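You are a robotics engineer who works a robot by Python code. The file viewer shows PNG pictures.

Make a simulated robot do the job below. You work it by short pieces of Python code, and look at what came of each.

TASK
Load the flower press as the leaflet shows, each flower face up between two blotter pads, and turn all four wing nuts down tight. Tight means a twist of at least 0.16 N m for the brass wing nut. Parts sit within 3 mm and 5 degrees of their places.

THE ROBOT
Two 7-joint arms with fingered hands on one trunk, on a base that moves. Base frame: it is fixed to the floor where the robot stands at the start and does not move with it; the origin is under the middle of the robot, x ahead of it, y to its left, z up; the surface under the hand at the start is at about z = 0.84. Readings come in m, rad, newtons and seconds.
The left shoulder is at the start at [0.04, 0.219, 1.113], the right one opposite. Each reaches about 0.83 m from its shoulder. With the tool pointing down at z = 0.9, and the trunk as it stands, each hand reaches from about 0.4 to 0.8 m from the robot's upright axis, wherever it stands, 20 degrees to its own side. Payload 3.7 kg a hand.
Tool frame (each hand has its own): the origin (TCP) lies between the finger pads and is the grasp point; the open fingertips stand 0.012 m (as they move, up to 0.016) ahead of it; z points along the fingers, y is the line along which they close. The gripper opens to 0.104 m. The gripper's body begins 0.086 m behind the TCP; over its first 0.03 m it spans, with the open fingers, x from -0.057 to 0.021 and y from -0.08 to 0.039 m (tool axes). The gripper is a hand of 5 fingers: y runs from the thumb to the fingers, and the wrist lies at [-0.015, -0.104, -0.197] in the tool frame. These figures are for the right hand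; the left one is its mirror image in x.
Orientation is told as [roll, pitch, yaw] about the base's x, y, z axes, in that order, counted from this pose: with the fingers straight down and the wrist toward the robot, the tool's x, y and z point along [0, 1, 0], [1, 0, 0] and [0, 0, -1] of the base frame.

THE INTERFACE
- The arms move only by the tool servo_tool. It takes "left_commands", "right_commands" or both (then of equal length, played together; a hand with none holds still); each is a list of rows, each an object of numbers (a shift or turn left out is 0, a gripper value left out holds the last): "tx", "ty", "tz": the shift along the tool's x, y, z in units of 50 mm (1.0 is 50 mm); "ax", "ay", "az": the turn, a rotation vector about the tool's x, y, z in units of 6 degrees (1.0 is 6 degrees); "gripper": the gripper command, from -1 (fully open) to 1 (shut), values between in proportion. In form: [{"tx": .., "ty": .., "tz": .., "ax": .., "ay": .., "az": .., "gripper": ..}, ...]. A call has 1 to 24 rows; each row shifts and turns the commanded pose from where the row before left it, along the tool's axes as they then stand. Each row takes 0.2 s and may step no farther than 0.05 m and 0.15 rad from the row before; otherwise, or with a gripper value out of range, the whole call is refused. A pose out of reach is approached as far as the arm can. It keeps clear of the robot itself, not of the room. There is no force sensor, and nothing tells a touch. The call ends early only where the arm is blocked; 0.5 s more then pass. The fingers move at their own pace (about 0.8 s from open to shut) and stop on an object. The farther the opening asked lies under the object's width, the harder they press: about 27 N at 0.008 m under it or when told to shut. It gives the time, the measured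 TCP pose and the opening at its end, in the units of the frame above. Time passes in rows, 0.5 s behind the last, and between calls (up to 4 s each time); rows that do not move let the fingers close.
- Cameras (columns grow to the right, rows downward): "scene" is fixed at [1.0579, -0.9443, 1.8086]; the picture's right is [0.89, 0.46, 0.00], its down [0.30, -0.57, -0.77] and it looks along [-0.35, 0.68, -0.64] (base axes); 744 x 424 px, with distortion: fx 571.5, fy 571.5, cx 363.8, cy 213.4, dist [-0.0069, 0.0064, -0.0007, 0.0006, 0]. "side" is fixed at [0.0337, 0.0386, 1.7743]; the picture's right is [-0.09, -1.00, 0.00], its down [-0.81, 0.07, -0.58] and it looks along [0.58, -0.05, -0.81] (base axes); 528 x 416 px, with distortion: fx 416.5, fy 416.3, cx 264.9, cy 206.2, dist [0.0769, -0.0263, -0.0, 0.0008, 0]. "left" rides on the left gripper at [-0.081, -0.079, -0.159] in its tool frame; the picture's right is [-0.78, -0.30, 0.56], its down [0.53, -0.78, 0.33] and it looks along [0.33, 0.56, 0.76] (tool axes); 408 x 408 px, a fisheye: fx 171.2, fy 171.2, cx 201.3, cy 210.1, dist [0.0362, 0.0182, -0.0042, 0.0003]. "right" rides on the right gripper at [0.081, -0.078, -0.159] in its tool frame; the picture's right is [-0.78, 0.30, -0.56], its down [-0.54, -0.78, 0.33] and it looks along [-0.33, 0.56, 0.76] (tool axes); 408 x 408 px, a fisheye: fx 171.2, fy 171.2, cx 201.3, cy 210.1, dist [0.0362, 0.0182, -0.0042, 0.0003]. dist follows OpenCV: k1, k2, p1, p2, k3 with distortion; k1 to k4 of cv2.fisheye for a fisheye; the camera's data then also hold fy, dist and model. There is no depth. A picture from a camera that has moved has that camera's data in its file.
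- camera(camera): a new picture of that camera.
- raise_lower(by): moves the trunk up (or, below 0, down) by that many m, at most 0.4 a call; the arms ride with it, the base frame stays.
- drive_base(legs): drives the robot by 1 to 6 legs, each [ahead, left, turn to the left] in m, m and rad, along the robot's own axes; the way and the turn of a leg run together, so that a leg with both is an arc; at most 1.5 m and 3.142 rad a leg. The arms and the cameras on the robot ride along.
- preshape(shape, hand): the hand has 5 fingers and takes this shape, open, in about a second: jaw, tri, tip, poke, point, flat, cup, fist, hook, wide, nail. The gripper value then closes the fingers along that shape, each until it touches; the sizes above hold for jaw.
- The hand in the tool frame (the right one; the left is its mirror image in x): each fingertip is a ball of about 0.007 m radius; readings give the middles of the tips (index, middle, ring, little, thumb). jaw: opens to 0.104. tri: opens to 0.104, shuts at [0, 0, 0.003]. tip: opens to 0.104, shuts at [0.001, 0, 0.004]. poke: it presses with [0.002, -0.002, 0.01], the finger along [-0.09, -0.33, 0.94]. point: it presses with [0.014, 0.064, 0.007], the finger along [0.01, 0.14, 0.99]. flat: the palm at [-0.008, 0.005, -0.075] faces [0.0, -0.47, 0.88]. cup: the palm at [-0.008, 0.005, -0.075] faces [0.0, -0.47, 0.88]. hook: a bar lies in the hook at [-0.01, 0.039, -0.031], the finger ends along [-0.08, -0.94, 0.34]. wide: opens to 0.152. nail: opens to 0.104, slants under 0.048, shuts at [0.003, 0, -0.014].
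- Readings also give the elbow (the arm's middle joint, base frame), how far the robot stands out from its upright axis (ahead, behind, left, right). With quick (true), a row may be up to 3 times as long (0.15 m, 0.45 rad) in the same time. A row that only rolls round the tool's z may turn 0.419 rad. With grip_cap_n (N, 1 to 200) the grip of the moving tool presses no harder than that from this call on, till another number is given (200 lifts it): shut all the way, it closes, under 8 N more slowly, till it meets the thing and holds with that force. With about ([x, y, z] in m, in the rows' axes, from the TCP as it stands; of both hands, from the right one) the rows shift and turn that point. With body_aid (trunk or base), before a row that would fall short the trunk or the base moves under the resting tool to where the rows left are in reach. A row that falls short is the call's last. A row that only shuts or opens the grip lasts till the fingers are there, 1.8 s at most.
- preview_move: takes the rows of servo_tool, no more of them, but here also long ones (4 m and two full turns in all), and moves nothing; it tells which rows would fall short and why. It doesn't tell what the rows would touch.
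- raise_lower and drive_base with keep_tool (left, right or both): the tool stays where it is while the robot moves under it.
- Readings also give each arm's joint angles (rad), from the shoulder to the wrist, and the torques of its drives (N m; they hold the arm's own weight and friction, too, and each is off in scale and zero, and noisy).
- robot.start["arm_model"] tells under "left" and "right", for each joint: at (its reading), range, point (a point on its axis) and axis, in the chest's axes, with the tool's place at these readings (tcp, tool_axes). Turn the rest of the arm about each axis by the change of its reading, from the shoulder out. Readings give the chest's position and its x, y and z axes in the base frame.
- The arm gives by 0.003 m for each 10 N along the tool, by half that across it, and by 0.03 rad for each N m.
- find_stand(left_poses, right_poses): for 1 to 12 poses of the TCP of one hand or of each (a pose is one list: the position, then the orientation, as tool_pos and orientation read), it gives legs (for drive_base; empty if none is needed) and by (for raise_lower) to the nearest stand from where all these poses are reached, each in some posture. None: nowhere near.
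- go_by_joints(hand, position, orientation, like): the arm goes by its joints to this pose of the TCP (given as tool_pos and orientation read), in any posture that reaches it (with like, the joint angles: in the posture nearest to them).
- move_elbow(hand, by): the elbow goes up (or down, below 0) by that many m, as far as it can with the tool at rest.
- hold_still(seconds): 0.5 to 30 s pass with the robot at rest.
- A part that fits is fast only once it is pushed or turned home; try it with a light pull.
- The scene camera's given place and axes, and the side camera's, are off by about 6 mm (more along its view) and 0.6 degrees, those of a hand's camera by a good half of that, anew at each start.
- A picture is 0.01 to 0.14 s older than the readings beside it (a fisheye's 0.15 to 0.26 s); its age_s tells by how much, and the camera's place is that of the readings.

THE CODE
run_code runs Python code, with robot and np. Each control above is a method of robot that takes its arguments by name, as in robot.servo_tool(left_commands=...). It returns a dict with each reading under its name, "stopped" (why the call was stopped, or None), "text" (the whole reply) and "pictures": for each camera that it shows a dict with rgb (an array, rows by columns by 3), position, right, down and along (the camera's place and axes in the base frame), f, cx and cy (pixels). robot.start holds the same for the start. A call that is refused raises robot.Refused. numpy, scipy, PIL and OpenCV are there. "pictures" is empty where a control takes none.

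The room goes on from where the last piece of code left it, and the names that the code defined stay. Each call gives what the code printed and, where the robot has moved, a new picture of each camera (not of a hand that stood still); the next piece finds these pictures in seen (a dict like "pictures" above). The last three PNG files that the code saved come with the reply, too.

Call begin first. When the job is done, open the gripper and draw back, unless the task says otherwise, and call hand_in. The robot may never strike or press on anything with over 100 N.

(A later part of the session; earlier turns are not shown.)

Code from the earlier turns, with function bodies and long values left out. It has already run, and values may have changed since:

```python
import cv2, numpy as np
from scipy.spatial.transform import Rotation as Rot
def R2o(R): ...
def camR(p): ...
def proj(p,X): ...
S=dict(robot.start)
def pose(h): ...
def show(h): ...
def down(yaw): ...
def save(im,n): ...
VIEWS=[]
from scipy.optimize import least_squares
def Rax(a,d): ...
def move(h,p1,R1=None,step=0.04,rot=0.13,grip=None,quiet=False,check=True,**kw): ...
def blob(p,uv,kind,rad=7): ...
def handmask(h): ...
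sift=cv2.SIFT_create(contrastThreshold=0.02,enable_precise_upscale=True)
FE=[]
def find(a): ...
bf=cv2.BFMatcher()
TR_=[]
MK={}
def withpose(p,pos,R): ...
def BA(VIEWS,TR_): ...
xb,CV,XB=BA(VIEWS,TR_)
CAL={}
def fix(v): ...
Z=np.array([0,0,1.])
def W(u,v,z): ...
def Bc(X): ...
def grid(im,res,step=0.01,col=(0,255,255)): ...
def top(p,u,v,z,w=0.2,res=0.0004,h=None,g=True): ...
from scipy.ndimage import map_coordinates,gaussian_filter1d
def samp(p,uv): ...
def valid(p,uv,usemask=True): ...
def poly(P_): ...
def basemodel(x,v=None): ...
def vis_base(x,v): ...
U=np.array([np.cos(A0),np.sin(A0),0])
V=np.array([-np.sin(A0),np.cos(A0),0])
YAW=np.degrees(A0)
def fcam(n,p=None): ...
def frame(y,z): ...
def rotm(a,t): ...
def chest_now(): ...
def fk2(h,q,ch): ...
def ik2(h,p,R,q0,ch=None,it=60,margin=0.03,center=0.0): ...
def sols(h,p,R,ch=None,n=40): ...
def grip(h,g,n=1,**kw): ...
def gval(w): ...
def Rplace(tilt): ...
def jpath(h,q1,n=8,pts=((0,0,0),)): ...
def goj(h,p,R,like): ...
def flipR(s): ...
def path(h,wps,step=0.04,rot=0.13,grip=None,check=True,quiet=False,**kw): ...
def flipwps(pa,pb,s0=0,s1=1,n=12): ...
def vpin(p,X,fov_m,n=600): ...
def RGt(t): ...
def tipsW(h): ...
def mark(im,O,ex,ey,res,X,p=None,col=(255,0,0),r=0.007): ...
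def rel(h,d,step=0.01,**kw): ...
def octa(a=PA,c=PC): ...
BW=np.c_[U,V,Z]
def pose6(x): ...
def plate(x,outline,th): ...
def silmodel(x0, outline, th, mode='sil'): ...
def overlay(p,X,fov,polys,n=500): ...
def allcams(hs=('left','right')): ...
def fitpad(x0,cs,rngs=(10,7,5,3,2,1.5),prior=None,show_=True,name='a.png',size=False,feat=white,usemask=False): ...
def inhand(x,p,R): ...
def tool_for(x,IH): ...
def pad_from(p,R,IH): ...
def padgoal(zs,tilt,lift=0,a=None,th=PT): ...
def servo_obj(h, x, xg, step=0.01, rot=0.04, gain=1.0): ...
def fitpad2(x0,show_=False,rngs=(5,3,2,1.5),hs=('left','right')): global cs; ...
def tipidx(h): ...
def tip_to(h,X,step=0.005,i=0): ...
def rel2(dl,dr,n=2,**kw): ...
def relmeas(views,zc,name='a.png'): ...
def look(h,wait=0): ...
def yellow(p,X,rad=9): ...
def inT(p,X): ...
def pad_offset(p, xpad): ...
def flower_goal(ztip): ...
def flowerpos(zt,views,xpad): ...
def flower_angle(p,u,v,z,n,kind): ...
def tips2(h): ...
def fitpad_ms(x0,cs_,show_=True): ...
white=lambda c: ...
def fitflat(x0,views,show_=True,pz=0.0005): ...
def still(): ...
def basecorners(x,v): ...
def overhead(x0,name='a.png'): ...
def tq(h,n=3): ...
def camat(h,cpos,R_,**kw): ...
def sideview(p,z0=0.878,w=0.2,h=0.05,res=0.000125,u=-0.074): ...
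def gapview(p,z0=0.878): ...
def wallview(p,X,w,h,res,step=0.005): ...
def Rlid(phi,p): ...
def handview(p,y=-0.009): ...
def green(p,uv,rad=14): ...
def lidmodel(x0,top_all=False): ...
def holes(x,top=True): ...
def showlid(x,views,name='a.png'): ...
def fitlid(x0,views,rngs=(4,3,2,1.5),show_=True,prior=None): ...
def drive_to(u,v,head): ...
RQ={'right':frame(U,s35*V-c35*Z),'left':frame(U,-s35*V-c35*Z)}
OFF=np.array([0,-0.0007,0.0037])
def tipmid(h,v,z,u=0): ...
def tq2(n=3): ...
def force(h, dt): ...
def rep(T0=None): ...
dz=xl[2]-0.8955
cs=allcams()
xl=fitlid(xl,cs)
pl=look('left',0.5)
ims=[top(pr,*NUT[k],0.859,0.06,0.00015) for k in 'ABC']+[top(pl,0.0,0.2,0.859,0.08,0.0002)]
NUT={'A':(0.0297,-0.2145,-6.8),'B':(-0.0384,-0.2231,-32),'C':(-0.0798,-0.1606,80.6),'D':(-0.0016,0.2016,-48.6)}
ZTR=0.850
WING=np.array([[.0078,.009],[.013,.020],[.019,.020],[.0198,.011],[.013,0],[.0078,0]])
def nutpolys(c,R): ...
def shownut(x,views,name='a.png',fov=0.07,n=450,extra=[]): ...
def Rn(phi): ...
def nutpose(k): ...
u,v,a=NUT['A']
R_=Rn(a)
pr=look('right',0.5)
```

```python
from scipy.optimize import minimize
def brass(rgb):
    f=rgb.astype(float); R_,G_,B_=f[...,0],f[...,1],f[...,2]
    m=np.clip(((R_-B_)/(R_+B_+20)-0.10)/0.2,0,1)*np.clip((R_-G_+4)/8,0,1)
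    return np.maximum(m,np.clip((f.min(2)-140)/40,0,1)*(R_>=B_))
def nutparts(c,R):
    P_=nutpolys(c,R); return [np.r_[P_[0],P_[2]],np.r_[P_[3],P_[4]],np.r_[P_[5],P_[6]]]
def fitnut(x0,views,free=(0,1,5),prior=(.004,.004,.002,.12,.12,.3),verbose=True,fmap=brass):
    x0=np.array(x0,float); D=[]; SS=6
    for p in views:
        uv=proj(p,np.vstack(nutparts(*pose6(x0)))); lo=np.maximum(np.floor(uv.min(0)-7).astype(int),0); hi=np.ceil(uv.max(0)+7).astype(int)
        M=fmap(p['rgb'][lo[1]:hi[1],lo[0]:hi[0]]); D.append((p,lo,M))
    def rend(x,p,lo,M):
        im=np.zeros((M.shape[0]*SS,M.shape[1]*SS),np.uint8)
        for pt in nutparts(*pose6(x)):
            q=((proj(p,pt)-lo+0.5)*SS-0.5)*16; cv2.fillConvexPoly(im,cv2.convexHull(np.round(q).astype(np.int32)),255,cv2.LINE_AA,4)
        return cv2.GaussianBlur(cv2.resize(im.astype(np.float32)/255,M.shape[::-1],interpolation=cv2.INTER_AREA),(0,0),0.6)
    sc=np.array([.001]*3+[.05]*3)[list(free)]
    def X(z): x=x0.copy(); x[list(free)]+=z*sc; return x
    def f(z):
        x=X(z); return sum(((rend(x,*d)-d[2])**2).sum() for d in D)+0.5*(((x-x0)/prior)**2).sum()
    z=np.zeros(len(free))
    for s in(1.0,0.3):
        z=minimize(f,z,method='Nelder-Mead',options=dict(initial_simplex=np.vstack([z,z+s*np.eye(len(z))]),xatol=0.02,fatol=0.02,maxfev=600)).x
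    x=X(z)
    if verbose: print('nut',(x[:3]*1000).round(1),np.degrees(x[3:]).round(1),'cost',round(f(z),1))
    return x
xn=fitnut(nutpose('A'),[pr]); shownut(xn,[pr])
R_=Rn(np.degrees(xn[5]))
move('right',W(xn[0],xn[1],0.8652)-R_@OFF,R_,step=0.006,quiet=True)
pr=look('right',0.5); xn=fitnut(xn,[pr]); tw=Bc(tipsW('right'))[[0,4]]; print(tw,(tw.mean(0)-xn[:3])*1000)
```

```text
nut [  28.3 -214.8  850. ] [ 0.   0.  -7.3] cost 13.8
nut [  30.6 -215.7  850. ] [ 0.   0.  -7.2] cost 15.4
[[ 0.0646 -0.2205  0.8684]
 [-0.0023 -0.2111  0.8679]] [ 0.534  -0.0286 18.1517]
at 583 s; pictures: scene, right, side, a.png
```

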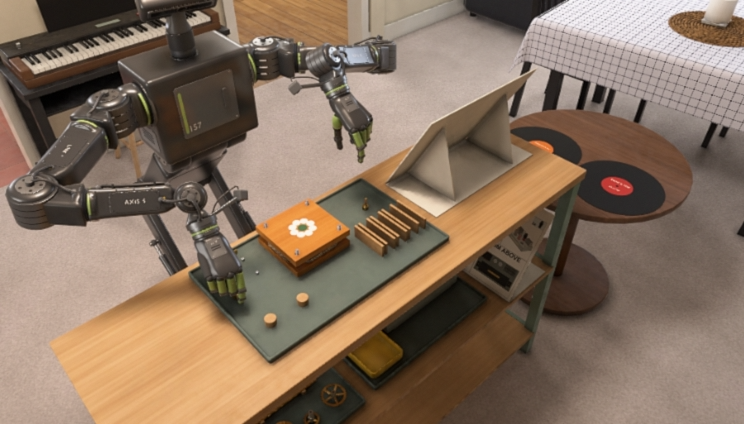

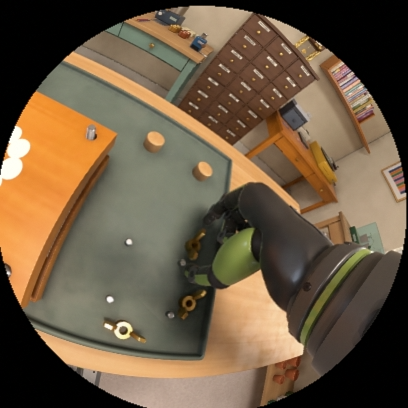

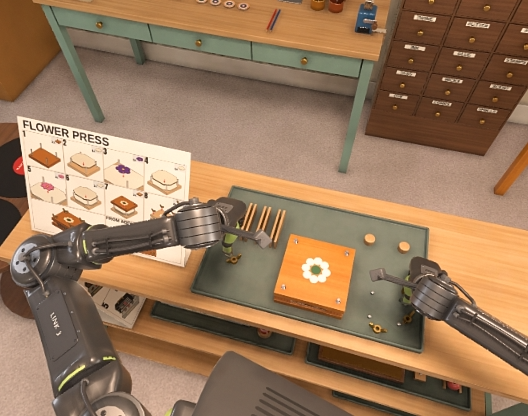

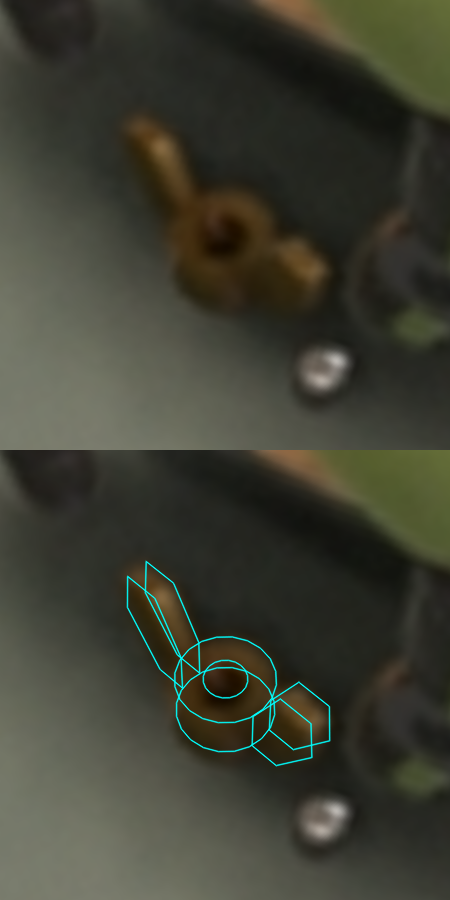

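```python
MAPX=[];MAPD=[]
for ti,t in enumerate(TR_):
    if ti in MK.values() or np.linalg.norm(XB[ti]-[0.5,-0.1,0.87])<0.6: continue
    for i,uv in t[1]:
        k=np.argmin(np.linalg.norm(FE[i][0]-uv,axis=1)); MAPX.append(XB[ti]); MAPD.append(FE[i][1][k])
MAPX=np.array(MAPX); MAPD=np.array(MAPD,np.float32)
PINS=[W(0.0048,-0.1399,0.8544),W(-0.0552,-0.14,0.8545),W(-0.0552,-0.20,0.8545),W(0.0048,-0.20,0.8545)]
LID=np.array([0.0003,-0.0005,0.8951,0,0,np.radians(-0.3)])
def measure_edges(p,sg,rg,n=14,thr=10):
    ts=np.linspace(0.06,0.94,n); A=np.array([s[0] for s in sg]); B=np.array([s[1] for s in sg])
    X=(A[:,None]+ts[None,:,None]*(B-A)[:,None]).reshape(-1,3); D=np.repeat(B-A,n,0); D/=np.linalg.norm(D,axis=1)[:,None]
    uv=proj(p,X); t=proj(p,X+D*1e-3)-uv; t/=np.linalg.norm(t,axis=1)[:,None]; nr=np.c_[-t[:,1],t[:,0]]; s=np.arange(-rg-1,rg+1.01,0.1)
    c=np.mean([samp(p,uv[:,None]+k*t[:,None]+s[None,:,None]*nr[:,None]) for k in(-1,0,1)],0)
    g=(np.linalg.norm(gaussian_filter1d(c,5,axis=1,order=1),axis=2)*10)[:,10:-10]; k=g.argmax(1)
    ok=valid(p,uv)&(g.max(1)>thr)&(k>0)&(k<g.shape[1]-1)
    return X[ok],(uv+s[10:-10][k][:,None]*nr)[ok],nr[ok]
def localize(p,lid=True,pins=True,verbose=False,far=True):
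    Xs=[];Us=[];Ws=[]
    if far:
        kp,de=sift.detectAndCompute(cv2.cvtColor(p['rgb'],cv2.COLOR_RGB2GRAY),handmask(p['h'])); uvs=np.array([k.pt for k in kp]); pu=proj(p,MAPX)
        for m in bf.match(de,MAPD):
            if m.distance<250 and np.linalg.norm(pu[m.trainIdx]-uvs[m.queryIdx])<3.5: Xs.append(MAPX[m.trainIdx]); Us.append(uvs[m.queryIdx]); Ws.append(0.7)
    nf=len(Xs)
    if pins:
        for X in PINS:
            uv=proj(p,X)
            if valid(p,uv)[0]:
                b=blob(p,uv[0],'dot',6)
                if b is not None and np.linalg.norm(b-uv[0])<3: Xs.append(X); Us.append(b); Ws.append(0.4)
    Xs=np.array(Xs).reshape(-1,3);Us=np.array(Us).reshape(-1,2);Ws=np.array(Ws)
    R0_=camR(p); mk=lambda x:withpose(p,p['position']+x[:3],Rot.from_rotvec(x[3:]).as_matrix()@R0_)
    x=np.zeros(6); ne=0
    for rg in((3.5,2,1.5) if lid else (0,)):
        E=measure_edges(mk(x),lidmodel(LID)(LID,p),rg) if lid else None
        def f(x):
            q=mk(x); r=[x[:3]/0.0012,x[3:]/0.003]
            if len(Xs): r.append(((proj(q,Xs)-Us)/Ws[:,None]).ravel())
            if lid and len(E[0]): r.append(((proj(q,E[0])-E[1])*E[2]).sum(1)/0.5)
            return np.concatenate(r)
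        x=least_squares(f,x,loss='cauchy',f_scale=1.5,x_scale=[.001]*3+[.003]*3).x
    q=mk(x); t,Rc=CAL[p['h']]; q['tR']=camR(q)@Rc.T; q['tp']=q['position']-q['tR']@t
    if verbose: print('loc',p['h'],'far',nf,'pins',len(Xs)-nf,'edge',len(E[0]) if lid else 0,'dpos',(BW.T@(q['tp']-p['tp'])*1000).round(1),'drot',(x[3:]*1000).round(1))
    return q
def see(h,wait=0.5,**kw):
    q=localize(look(h,wait),**kw); S[h+'_tool_pos']=list(q['tp']); S[h+'_orientation']=list(R2o(q['tR'])); return q
for p in(VIEWS[-1],):pass
q=localize(pr,verbose=True); xn=fitnut(xn,[q]); print((Bc(q['tp']+q['tR']@OFF)-xn[:3])*1000)
q=localize(pr,verbose=True,lid=False); xn=fitnut(xn,[q]); print((Bc(q['tp']+q['tR']@OFF)-xn[:3])*1000)
```

```text
loc right far 29 pins 2 edge 21 dpos [-1.2  2.1 -0.2] drot [-1.   1.5  1. ]
nut [  29.4 -213.5  850. ] [ 0.   0.  -7.2] cost 15.1
[ 0.6672  0.1881 17.3012]
loc right far 29 pins 2 edge 0 dpos [-0.9  1.6 -0.6] drot [-0.3  1.   1.2]
nut [  29.5 -213.8  850. ] [ 0.   0.  -7.1] cost 14.6
[ 0.8614 -0.0328 16.9223]
at 583 s; pictures: none, as the robot has not moved
```

```python
rel('right',-0.0007*U-0.0023*Z,0.002)
grip('right',gval(0.033),1,grip_cap_n=6); grip('right',gval(0.033),4); print(S['right_opening'],tips2('right'))
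q=see('right'); xn=fitnut(xn,[q],free=(0,1,5)); NH=inhand(xn,q['tp'],q['tR']); print(NH[0])
rel('right',[0,0,0.016],0.004); rel('right',[0,0,0.02],0.01); print(S['right_opening'],tips2('right'))
q2=see('right'); xn2=fitnut(pad_from(q2['tp'],q2['tR'],NH),[q2],free=(0,1,3,4,5)); shownut(xn2,[q2])
```

```text
0.0346 [ 0.0002  0.024   0.0032  0.0002 -0.0271  0.0033]
nut [  29.6 -213.6  850. ] [ 0.   0.  -8.2] cost 18.9
[-0.0004 -0.0006  0.0185]
0.0344 [ 0.0002  0.024   0.0032  0.0002 -0.0271  0.0033]
nut [  30.7 -216.9  884. ] [ 2.9  3.2 -9.3] cost 208.8
at 589 s; pictures: scene, right, side, a.png
```

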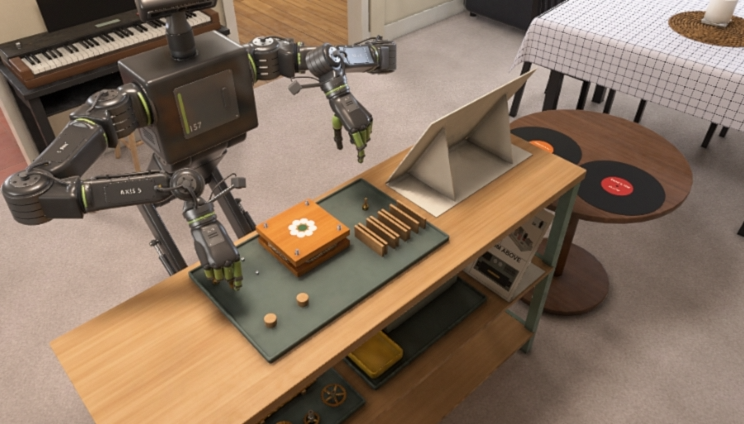

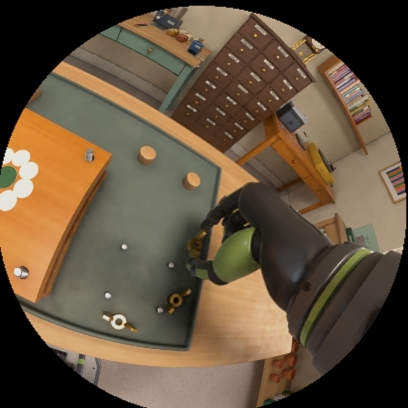

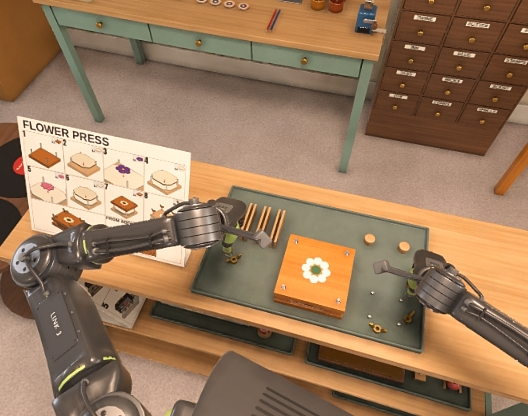

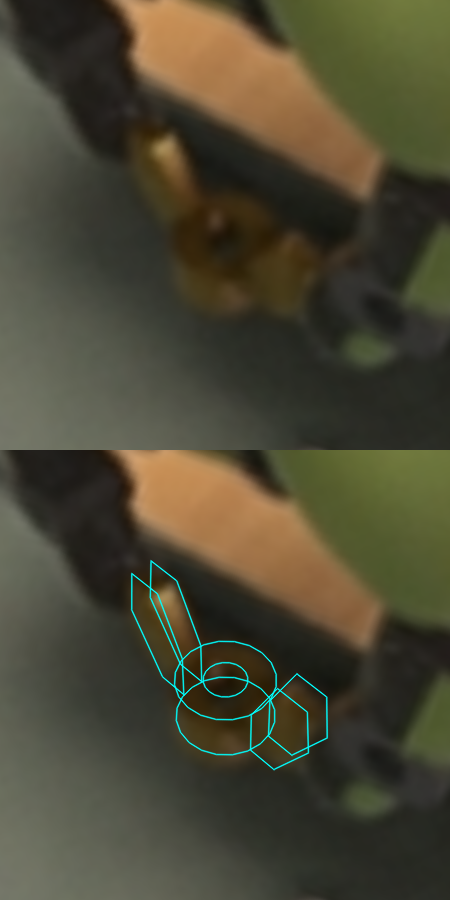

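```python
BOLT={'FL':(0.062,0.062),'FR':(0.062,-0.062),'NR':(-0.062,-0.062),'NL':(-0.062,0.062)}
def yawrange(h,b,z=0.935):
    out=[]
    for sg in(1,-1):
        q=np.array(S[h+'_joint angles']); last=None
        for a in np.arange(0,200,10)*sg:
            q,e,el=ik2(h,W(*BOLT[b],z),Rn(a),q,margin=0.08)
            if e>1e-3: break
            last=a
        out.append(last)
    return out
for h in('right','left'):
    print(h,{b:yawrange(h,b) for b in BOLT})
move('right',W(0.03,-0.19,0.95),Rn(20),step=0.02,quiet=True)
move('left',W(0.0,0.06,1.0),RQ['left'],quiet=True)
q3=see('right'); ql=see('left')
xn2=fitnut(pad_from(q3['tp'],q3['tR'],NH),[q3],free=(0,1,3,4,5)); print(pad_from(q3['tp'],q3['tR'],NH)*[1000,1000,1000,57.3,57.3,57.3])
shownut(pad_from(q3['tp'],q3['tR'],NH),[q3,ql])
save(np.hstack([cv2.resize(p['rgb'][222:268,175:221],None,fx=9,fy=9,interpolation=cv2.INTER_CUBIC) for p in(q,q2,q3)]),'b.png')
```

```text
right {'FL': [np.int64(130), np.int64(-60)], 'FR': [np.int64(150), np.int64(-120)], 'NR': [np.int64(190), np.int64(-110)], 'NL': [np.int64(190), np.int64(-90)]}
left {'FL': [np.int64(110), np.int64(-150)], 'FR': [np.int64(60), np.int64(-130)], 'NR': [np.int64(80), np.int64(-190)], 'NL': [np.int64(110), np.int64(-190)]}
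nut [  27.2 -187.3  932.4] [-0.3  3.8 17.1] cost 17.9
[  28.6478 -187.7783  932.3572    0.1413   -0.039    19.2472]
at 593 s; pictures: scene, right, left, side, a.png, b.png
```

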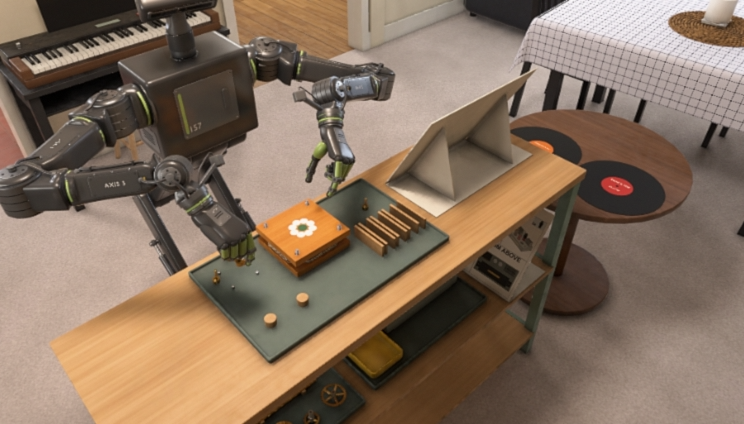

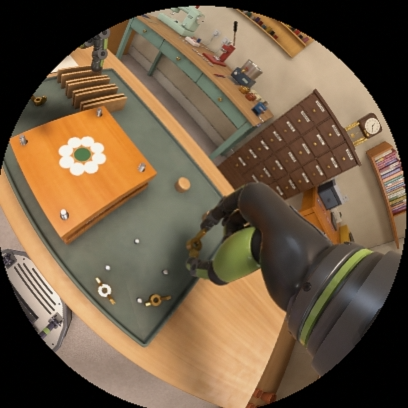

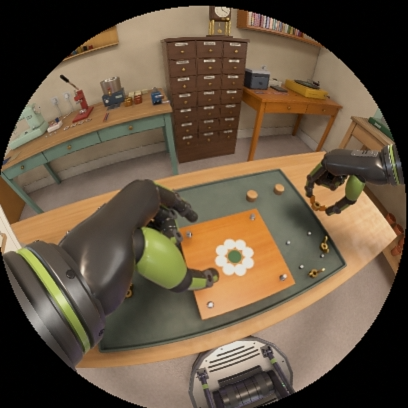

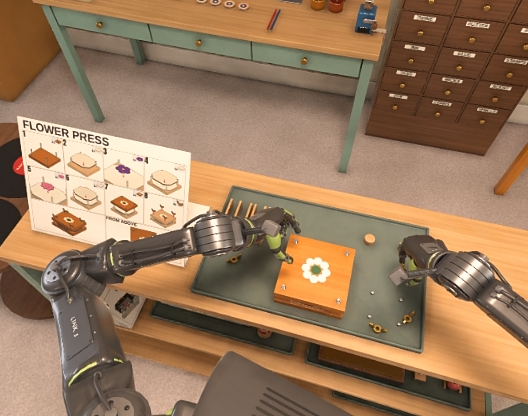

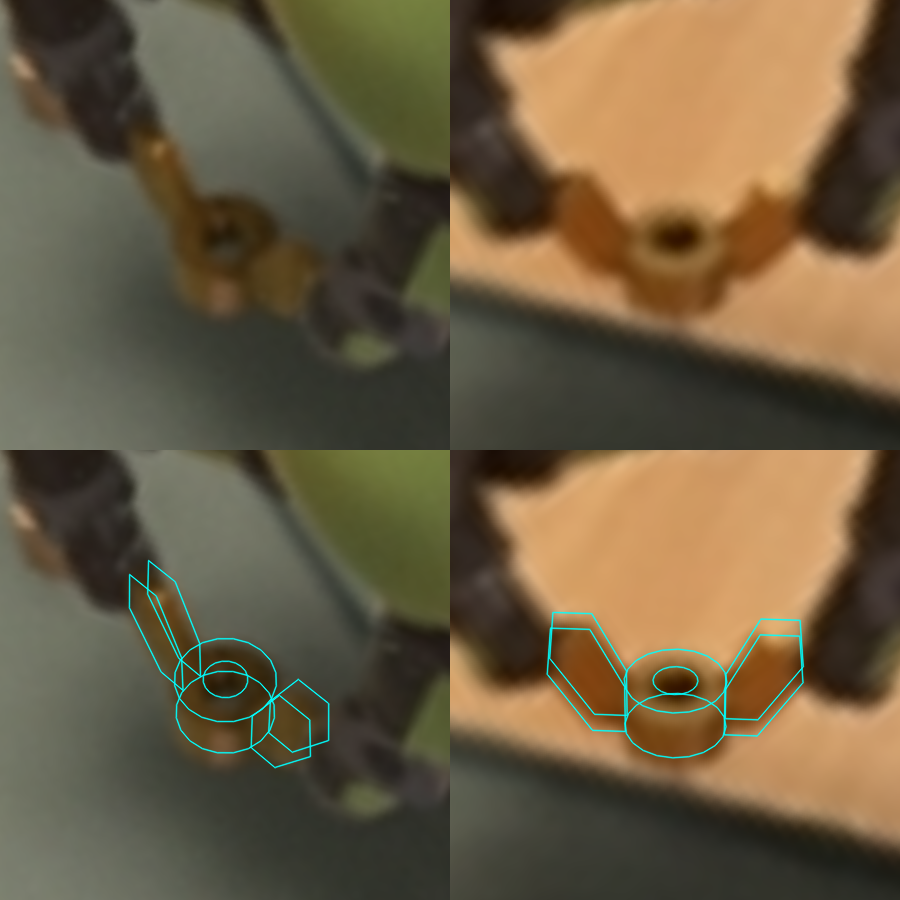

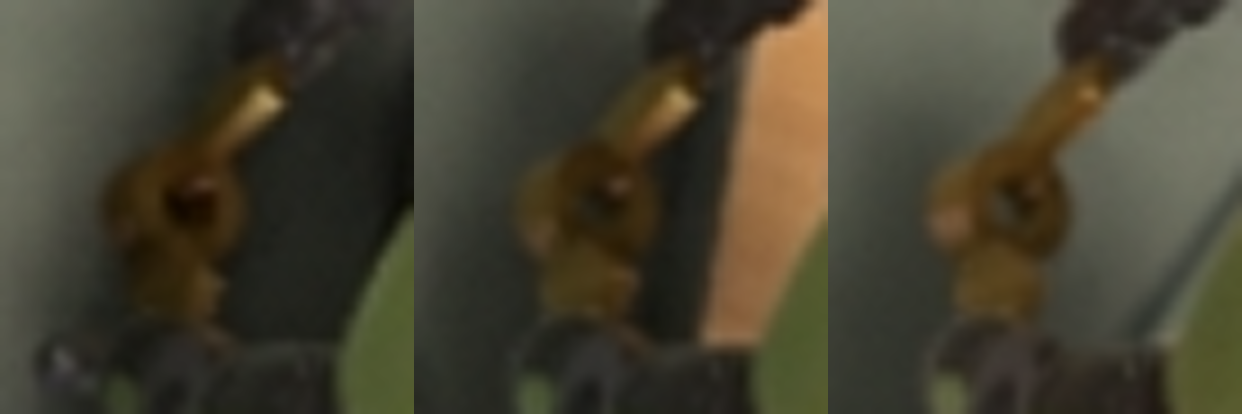

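```python
move('right',W(0.05,-0.155,0.915),Rn(10),step=0.02,quiet=True)
move('left',W(0.04,0.0,0.97),RQ['left'],quiet=True)
q3=see('right',verbose=True); ql=see('left',verbose=True)
x_=pad_from(q3['tp'],q3['tR'],NH); print(x_*[1000,1000,1000,57.3,57.3,57.3])
xn2=fitnut(x_,[q3,ql],free=(0,1,2,3,4,5)); xn3=fitnut(x_,[q3,ql],free=(0,1,2,5)); shownut(xn3,[q3,ql])
```

```text
loc right far 55 pins 2 edge 36 dpos [ 0.   0.5 -0.7] drot [ 0.8  0.5 -0. ]
loc left far 75 pins 4 edge 45 dpos [-0.7  0.9 -0.4] drot [ 0.2 -0.6  1.3]
[  50.2603 -155.0627  896.4966    0.5296    0.2717    9.5759]
nut [  49.7 -154.2  895.7] [2.7 1.2 9.2] cost 143.7
nut [  50.  -154.5  896. ] [0.5 0.3 9.8] cost 144.7
at 596 s; pictures: scene, right, left, side, a.png
```

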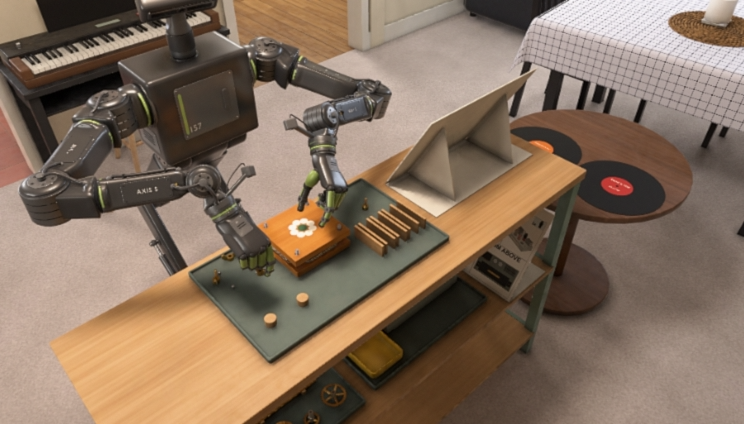

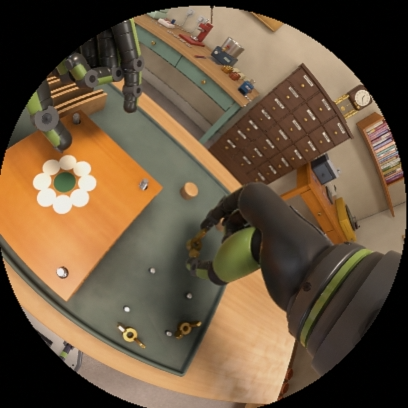

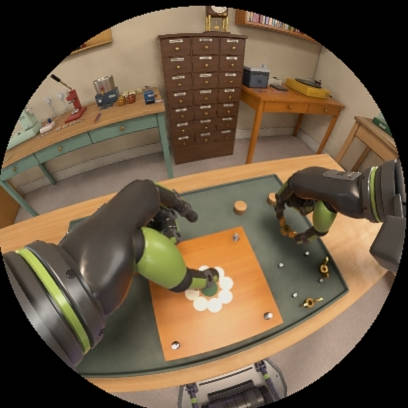

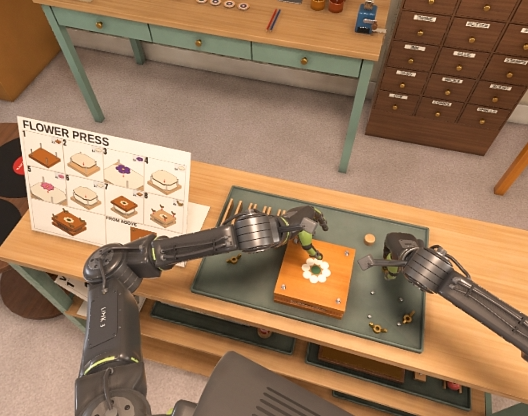

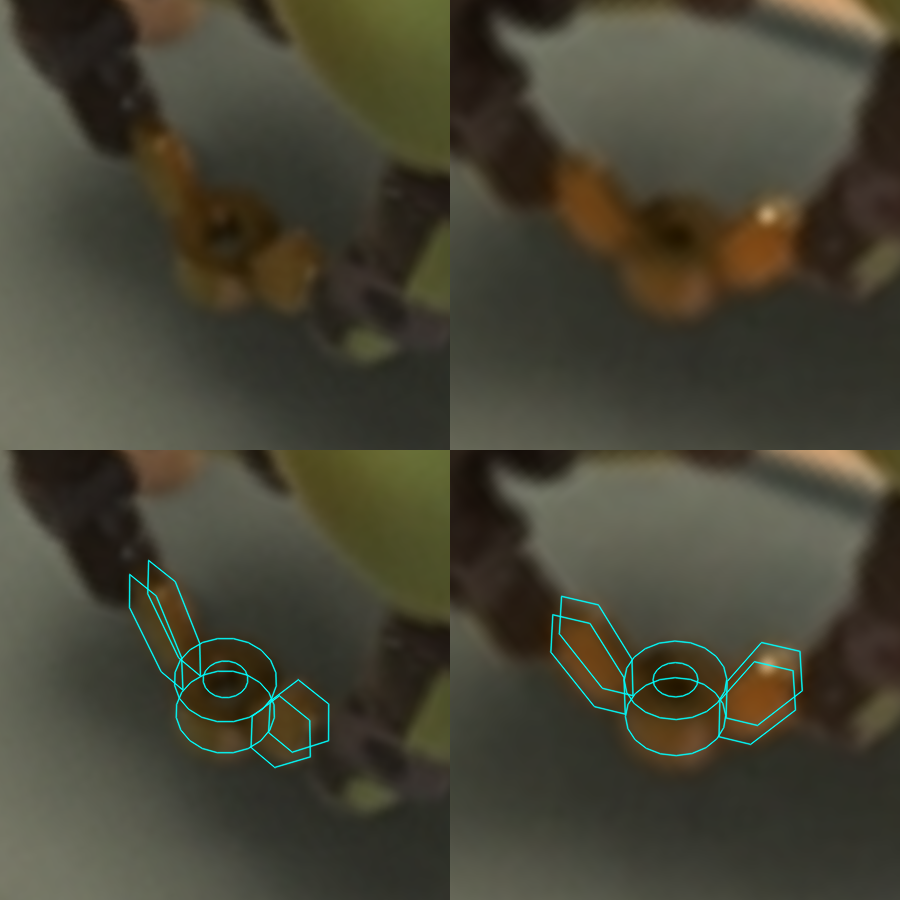

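```python
import inspect
print(NH, OFF)
show('left');show('right')
```

```text
(array([-0.0004, -0.0006,  0.0185]), array([[-0.0103,  0.9999, -0.0044],
       [ 0.9997,  0.0104,  0.0234],
       [ 0.0234, -0.0041, -0.9997]])) [ 0.     -0.0007  0.0037]
left pos [ 0.4921 -0.1283  0.9687] ori [-0.6125 -0.0134 -0.3366] open 0.061 q [1.23, 0.602, -1.124, 1.955, 0.885, -1.183, 1.499] t 596.3
right pos [ 0.4467 -0.2795  0.9161] ori [ 0.004 -0.02  -0.178] open 0.0344 q [1.59, 0.841, -1.597, 1.943, 1.014, -1.175, 1.047] t 596.3
at 596 s; pictures: none, as the robot has not moved
```

```python
NH=(np.array([-0.0004,-0.0006,0.0197]),NH[1])
move('left',W(0.02,0.12,1.0),RQ['left'])
p,R=pose('right')
move('right',p+[0,0,0.04],R,step=0.015)
def tool_nut(u,v,z,phi):
    R=Rn(phi); return W(u,v,z)-R@NH[0],R
p1,R1=tool_nut(*BOLT['FR'],0.935,10)
move('right',p1,R1,step=0.02)
path('right',[tool_nut(*BOLT['FR'],0.935,a) for a in(40,70,100,120)],rot=0.13)
q=see('right',0.5)
xn=pad_from(q['tp'],q['tR'],NH); print(xn[:3]*1000,np.degrees(xn[3:]))
def boltpolys(k):
    t=np.linspace(0,2*np.pi,16,endpoint=False); u,v=BOLT[k]
    return [np.array([W(u+0.00325*np.cos(a),v+0.00325*np.sin(a),z) for a in t]) for z in(0.904,0.9157)]
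shownut(xn,[q],fov=0.1,n=600,extra=[(o,(255,0,255)) for o in boltpolys('FR')])
```

```text
left pos [ 0.5119 -0.0104  1.0011] ori [-0.606 -0.019 -0.347] open 0.061 q [1.21, 0.97, -0.993, 2.079, 1.171, -1.105, 1.278] t 598.3
right pos [ 0.4468 -0.2778  0.9565] ori [ 0.004 -0.02  -0.178] open 0.0344 q [1.649, 0.836, -1.55, 1.936, 1.1, -1.236, 1.005] t 599.4
right pos [ 0.4908 -0.1962  0.9522] ori [-0.006 -0.019 -0.187] open 0.0344 q [1.655, 0.548, -1.564, 1.805, 1.045, -1.311, 1.161] t 601.0
right pos [ 0.4889 -0.1957  0.9568] ori [ 0.001 -0.026  1.744] open 0.0362 q [1.529, 0.302, -1.304, 0.913, 2.053, -1.669, -1.414] t 605.8
[ 61.9739 -62.1768 936.3165] [  0.3701  -0.0702 119.6381]
at 606 s; pictures: scene, right, left, side, a.png
```

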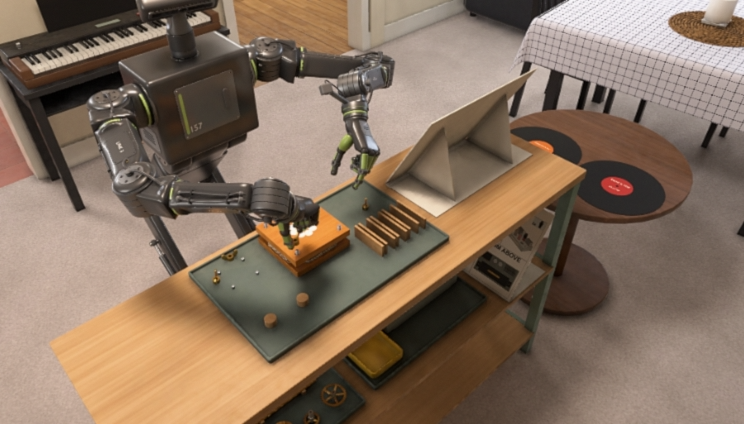

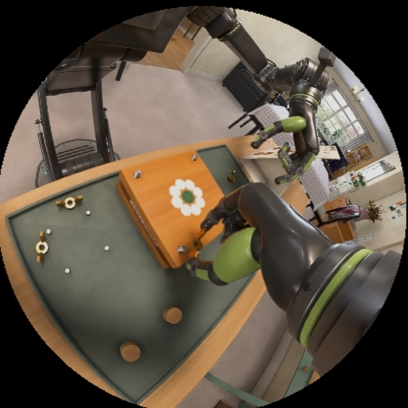

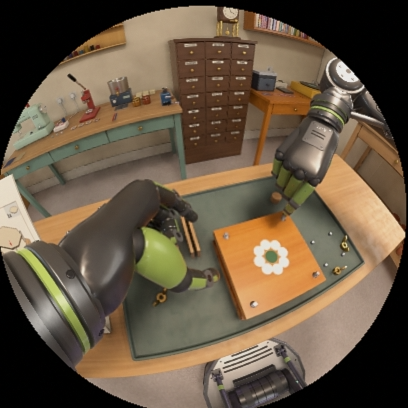

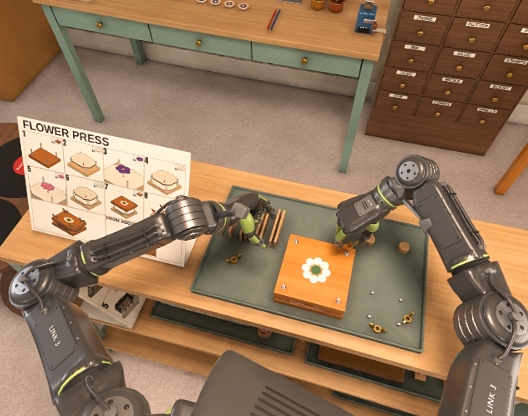

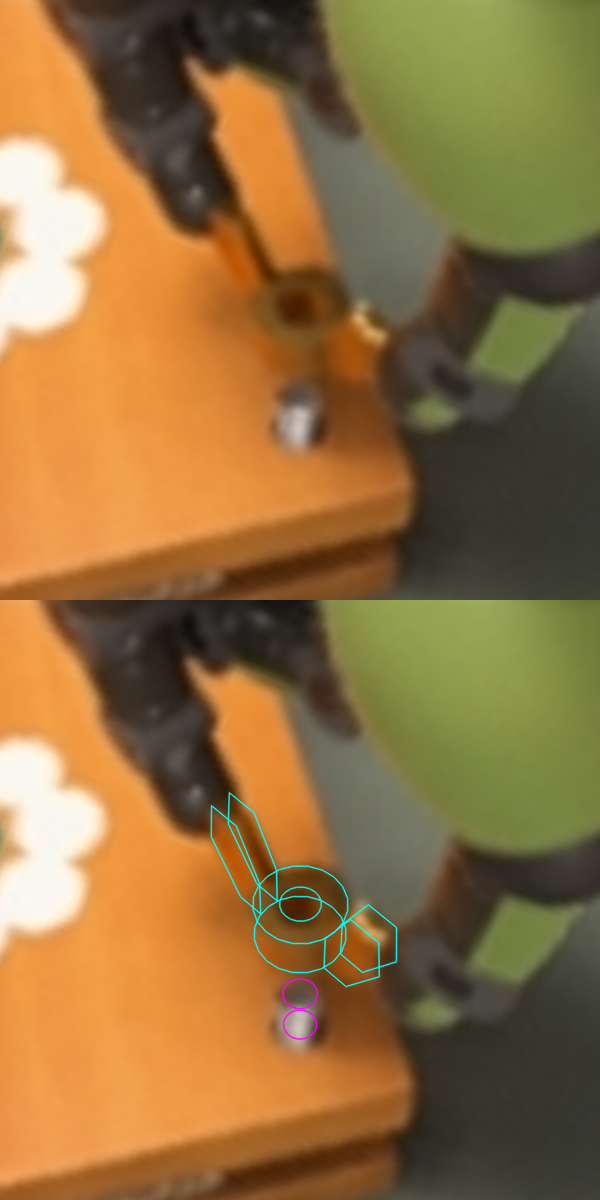

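```python
move('left',W(-0.01,0.075,0.955),RQ['left'])
p1,R1=tool_nut(*BOLT['FR'],0.921,120)
move('right',p1,R1,step=0.006)
q=see('right',0.5,verbose=True); ql=see('left',0,verbose=True)
xn=pad_from(q['tp'],q['tR'],NH); print(xn[:3]*1000,np.degrees(xn[3:]))
print(Bc(ql['position']),Bc(q['position']))
shownut(xn,[q,ql],fov=0.07,n=600,extra=[(o,(255,0,255)) for o in boltpolys('FR')])
```

```text
left pos [ 0.4698 -0.0428  0.9563] ori [-0.614 -0.016 -0.345] open 0.061 q [1.133, 0.894, -1.07, 2.201, 0.944, -1.117, 1.482] t 607.3
right pos [ 0.4899 -0.1972  0.9408] ori [ 0.001 -0.026  1.744] open 0.0353 q [1.501, 0.305, -1.306, 0.922, 2.039, -1.649, -1.428] t 608.6
loc right far 22 pins 4 edge 53 dpos [-1.  -1.1 -0.3] drot [-0.8 -1.  -1.3]
loc left far 53 pins 4 edge 39 dpos [-0.6  1.   0.3] drot [-0.2 -1.   1.4]
[ 61.8615 -63.3754 921.2283] [  0.2553  -0.027  119.6214]
[-0.0892  0.0927  1.1291] [ 0.0308 -0.1775  1.1001]
at 609 s; pictures: scene, right, left, side, a.png
```

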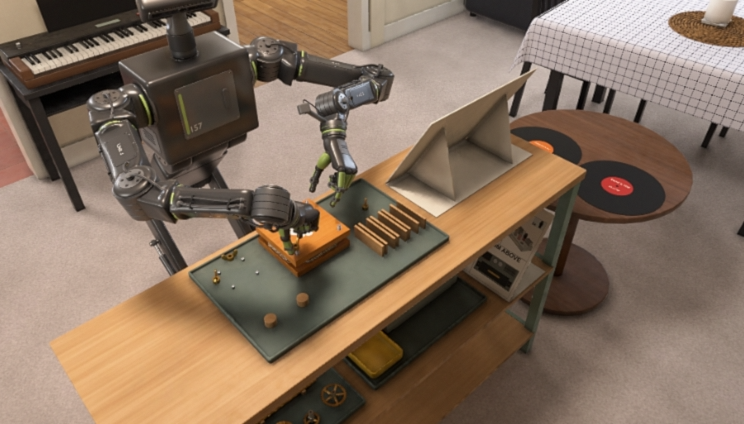

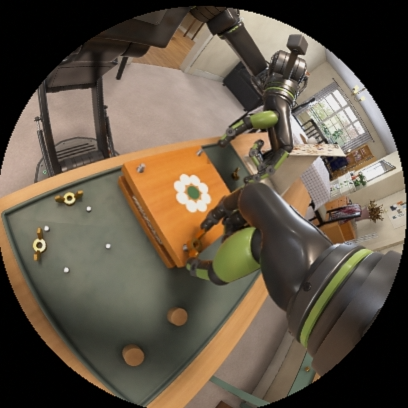

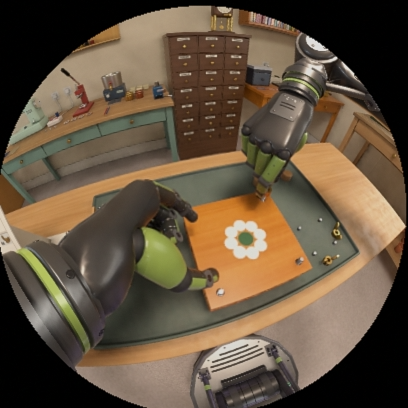

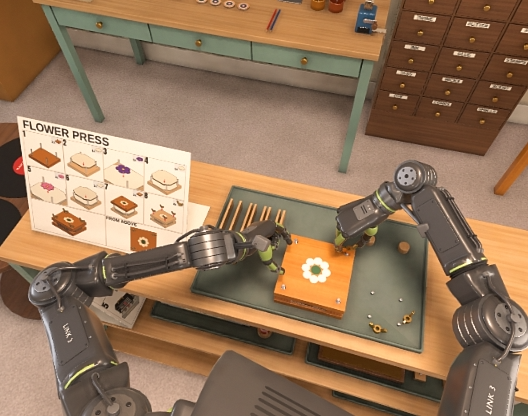

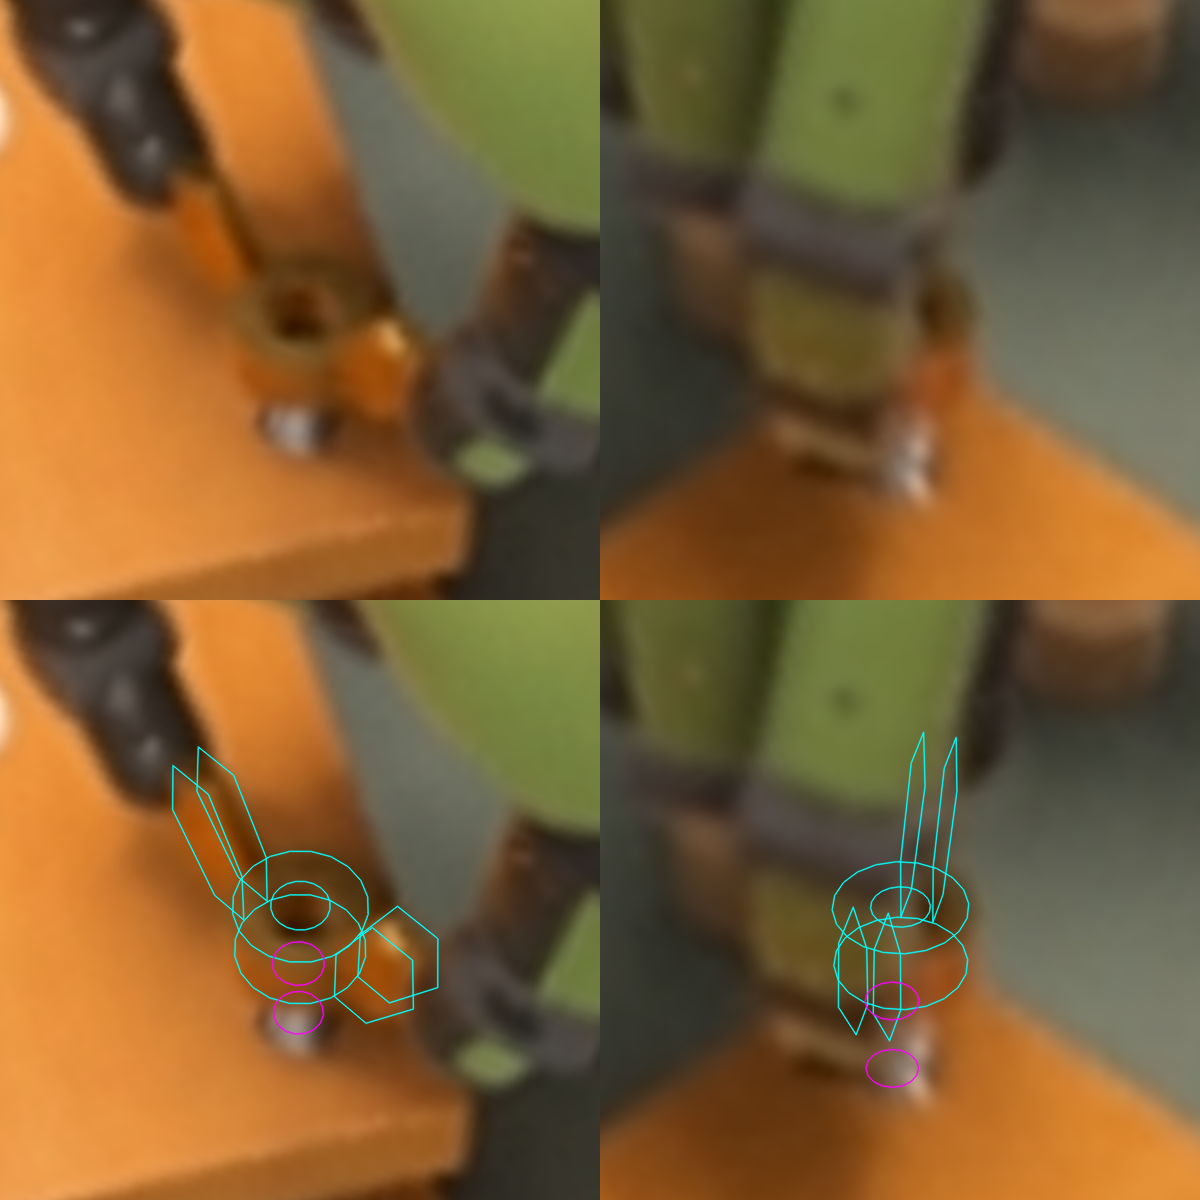

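```python
def d3(du,dv,dz): return (U*du+V*dv+Z*dz)/1000
rel('right',d3(0.2,1.6,-2.5),step=0.002)
t0=tq('right',3)
q=see('right',0); xn=pad_from(q['tp'],q['tR'],NH); print(xn[:3]*1000,np.degrees(xn[3:]))
Q=[q]
for i in range(3):
    rel('right',d3(0,0,-1.5),step=0.001)
    t1=tq('right',2); q=see('right',0); xn=pad_from(q['tp'],q['tR'],NH); print((xn[:3]*1000).round(1),np.degrees(xn[3:]).round(1),force('right',t1-t0).round(1),S['right_opening'] if 'right_opening' in S else '')
    Q.append(q)
    if force('right',t1-t0)[2]<-2.5: break
def strip(Q,name='a.png',IH=None,k='FR',fov=0.07,n=400):
    ims=[]
    for q in Q:
        x=pad_from(q['tp'],q['tR'],IH or NH); c,R=pose6(x); pl_=[(o,(0,255,255)) for o in nutpolys(c,R)]+[(o,(255,0,255)) for o in boltpolys(k)]
        ims.append(np.vstack([overlay(q,c+R@[0,0,.01],fov,pp,n) for pp in([],pl_)]))
    save(np.hstack(ims),name)
strip(Q); print([k for k in S if k.startswith('right')])
```

```text
[ 61.7936 -62.283  918.6994] [  0.3156  -0.0268 119.6458]
[ 61.2 -61.1 915.3] [  0.4  -0.1 119.6] [-0.1  0.1  0.1] 0.0353
[ 61.8 -61.1 915.4] [  0.3  -0.1 119.6] [-0.4  0.4 -0.3] 0.0353
[ 62.4 -61.2 914.6] [  0.3   0.  119.6] [-0.2  0.  -0.1] 0.0353
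['right_tool_pos', 'right_orientation', 'right_opening', 'right_shape', 'right_fingertips', 'right_joint angles', 'right_joint torques', 'right_elbow', "right joints allow a turn about the tool's z of", 'right hand out of reach, approached as far as the arm can']
at 616 s; pictures: scene, right, side, a.png
```

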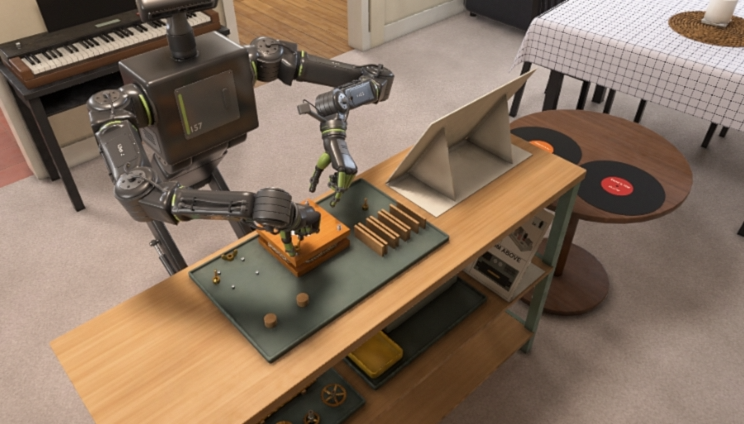

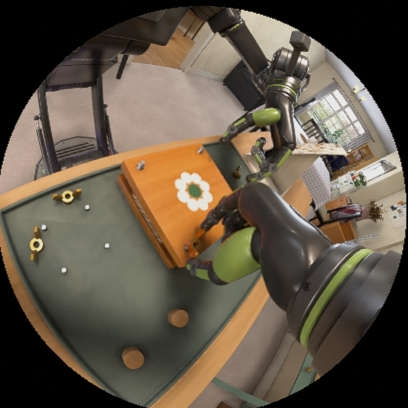

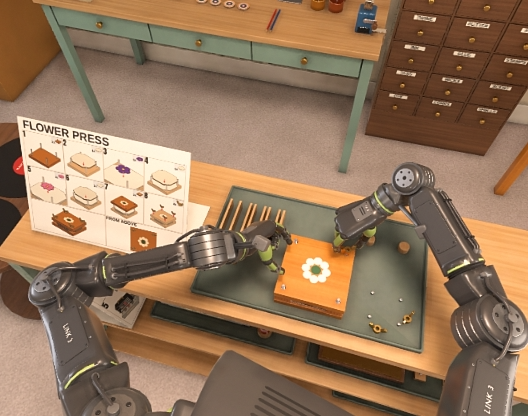

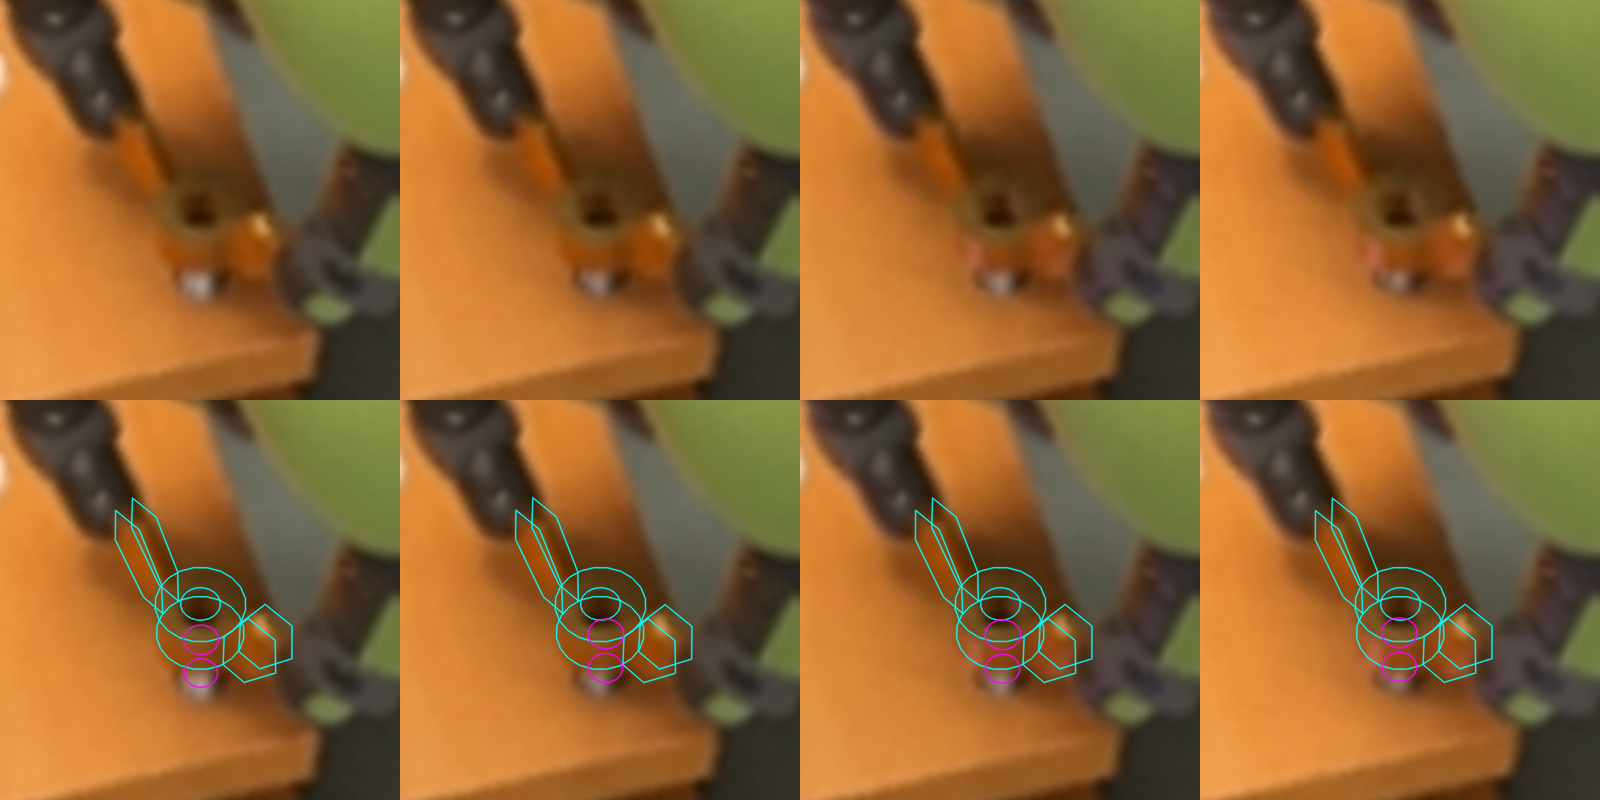

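```python
Q=[]
for i in range(4):
    rel('right',d3(0,0,-1.0),step=0.001)
    t1=tq('right',2); q=see('right',0); xn=pad_from(q['tp'],q['tR'],NH); F=force('right',t1-t0); print((xn[:3]*1000).round(1),np.degrees(xn[3:]).round(1),F.round(1),S['right_opening'],np.array(S['right_fingertips'])[[0,4]].tolist())
    Q.append(q)
    if F[2]<-1.8: break
strip(Q)
```

```text
[ 61.7 -60.3 912.6] [  0.3  -0.1 119.6] [-0.3  0.3 -0.3] 0.0353 [[0.0002, 0.024, 0.0032], [-0.0002, -0.0261, 0.0032]]
[ 62.4 -60.6 912.1] [  0.3  -0.  119.6] [-0.2  0.4 -0.1] 0.0353 [[0.0002, 0.024, 0.0032], [-0.0002, -0.0261, 0.0032]]
[ 62.  -60.9 910.7] [  0.3   0.  119.6] [ 0.3 -0.1 -0.7] 0.0353 [[0.0002, 0.024, 0.0032], [-0.0002, -0.0261, 0.0032]]
[ 61.9 -60.6 910.1] [  0.3   0.  119.6] [-0.5  1.2 -2.2] 0.0354 [[0.0002, 0.024, 0.0032], [-0.0002, -0.0261, 0.0032]]
at 622 s; pictures: scene, right, side, a.png
```

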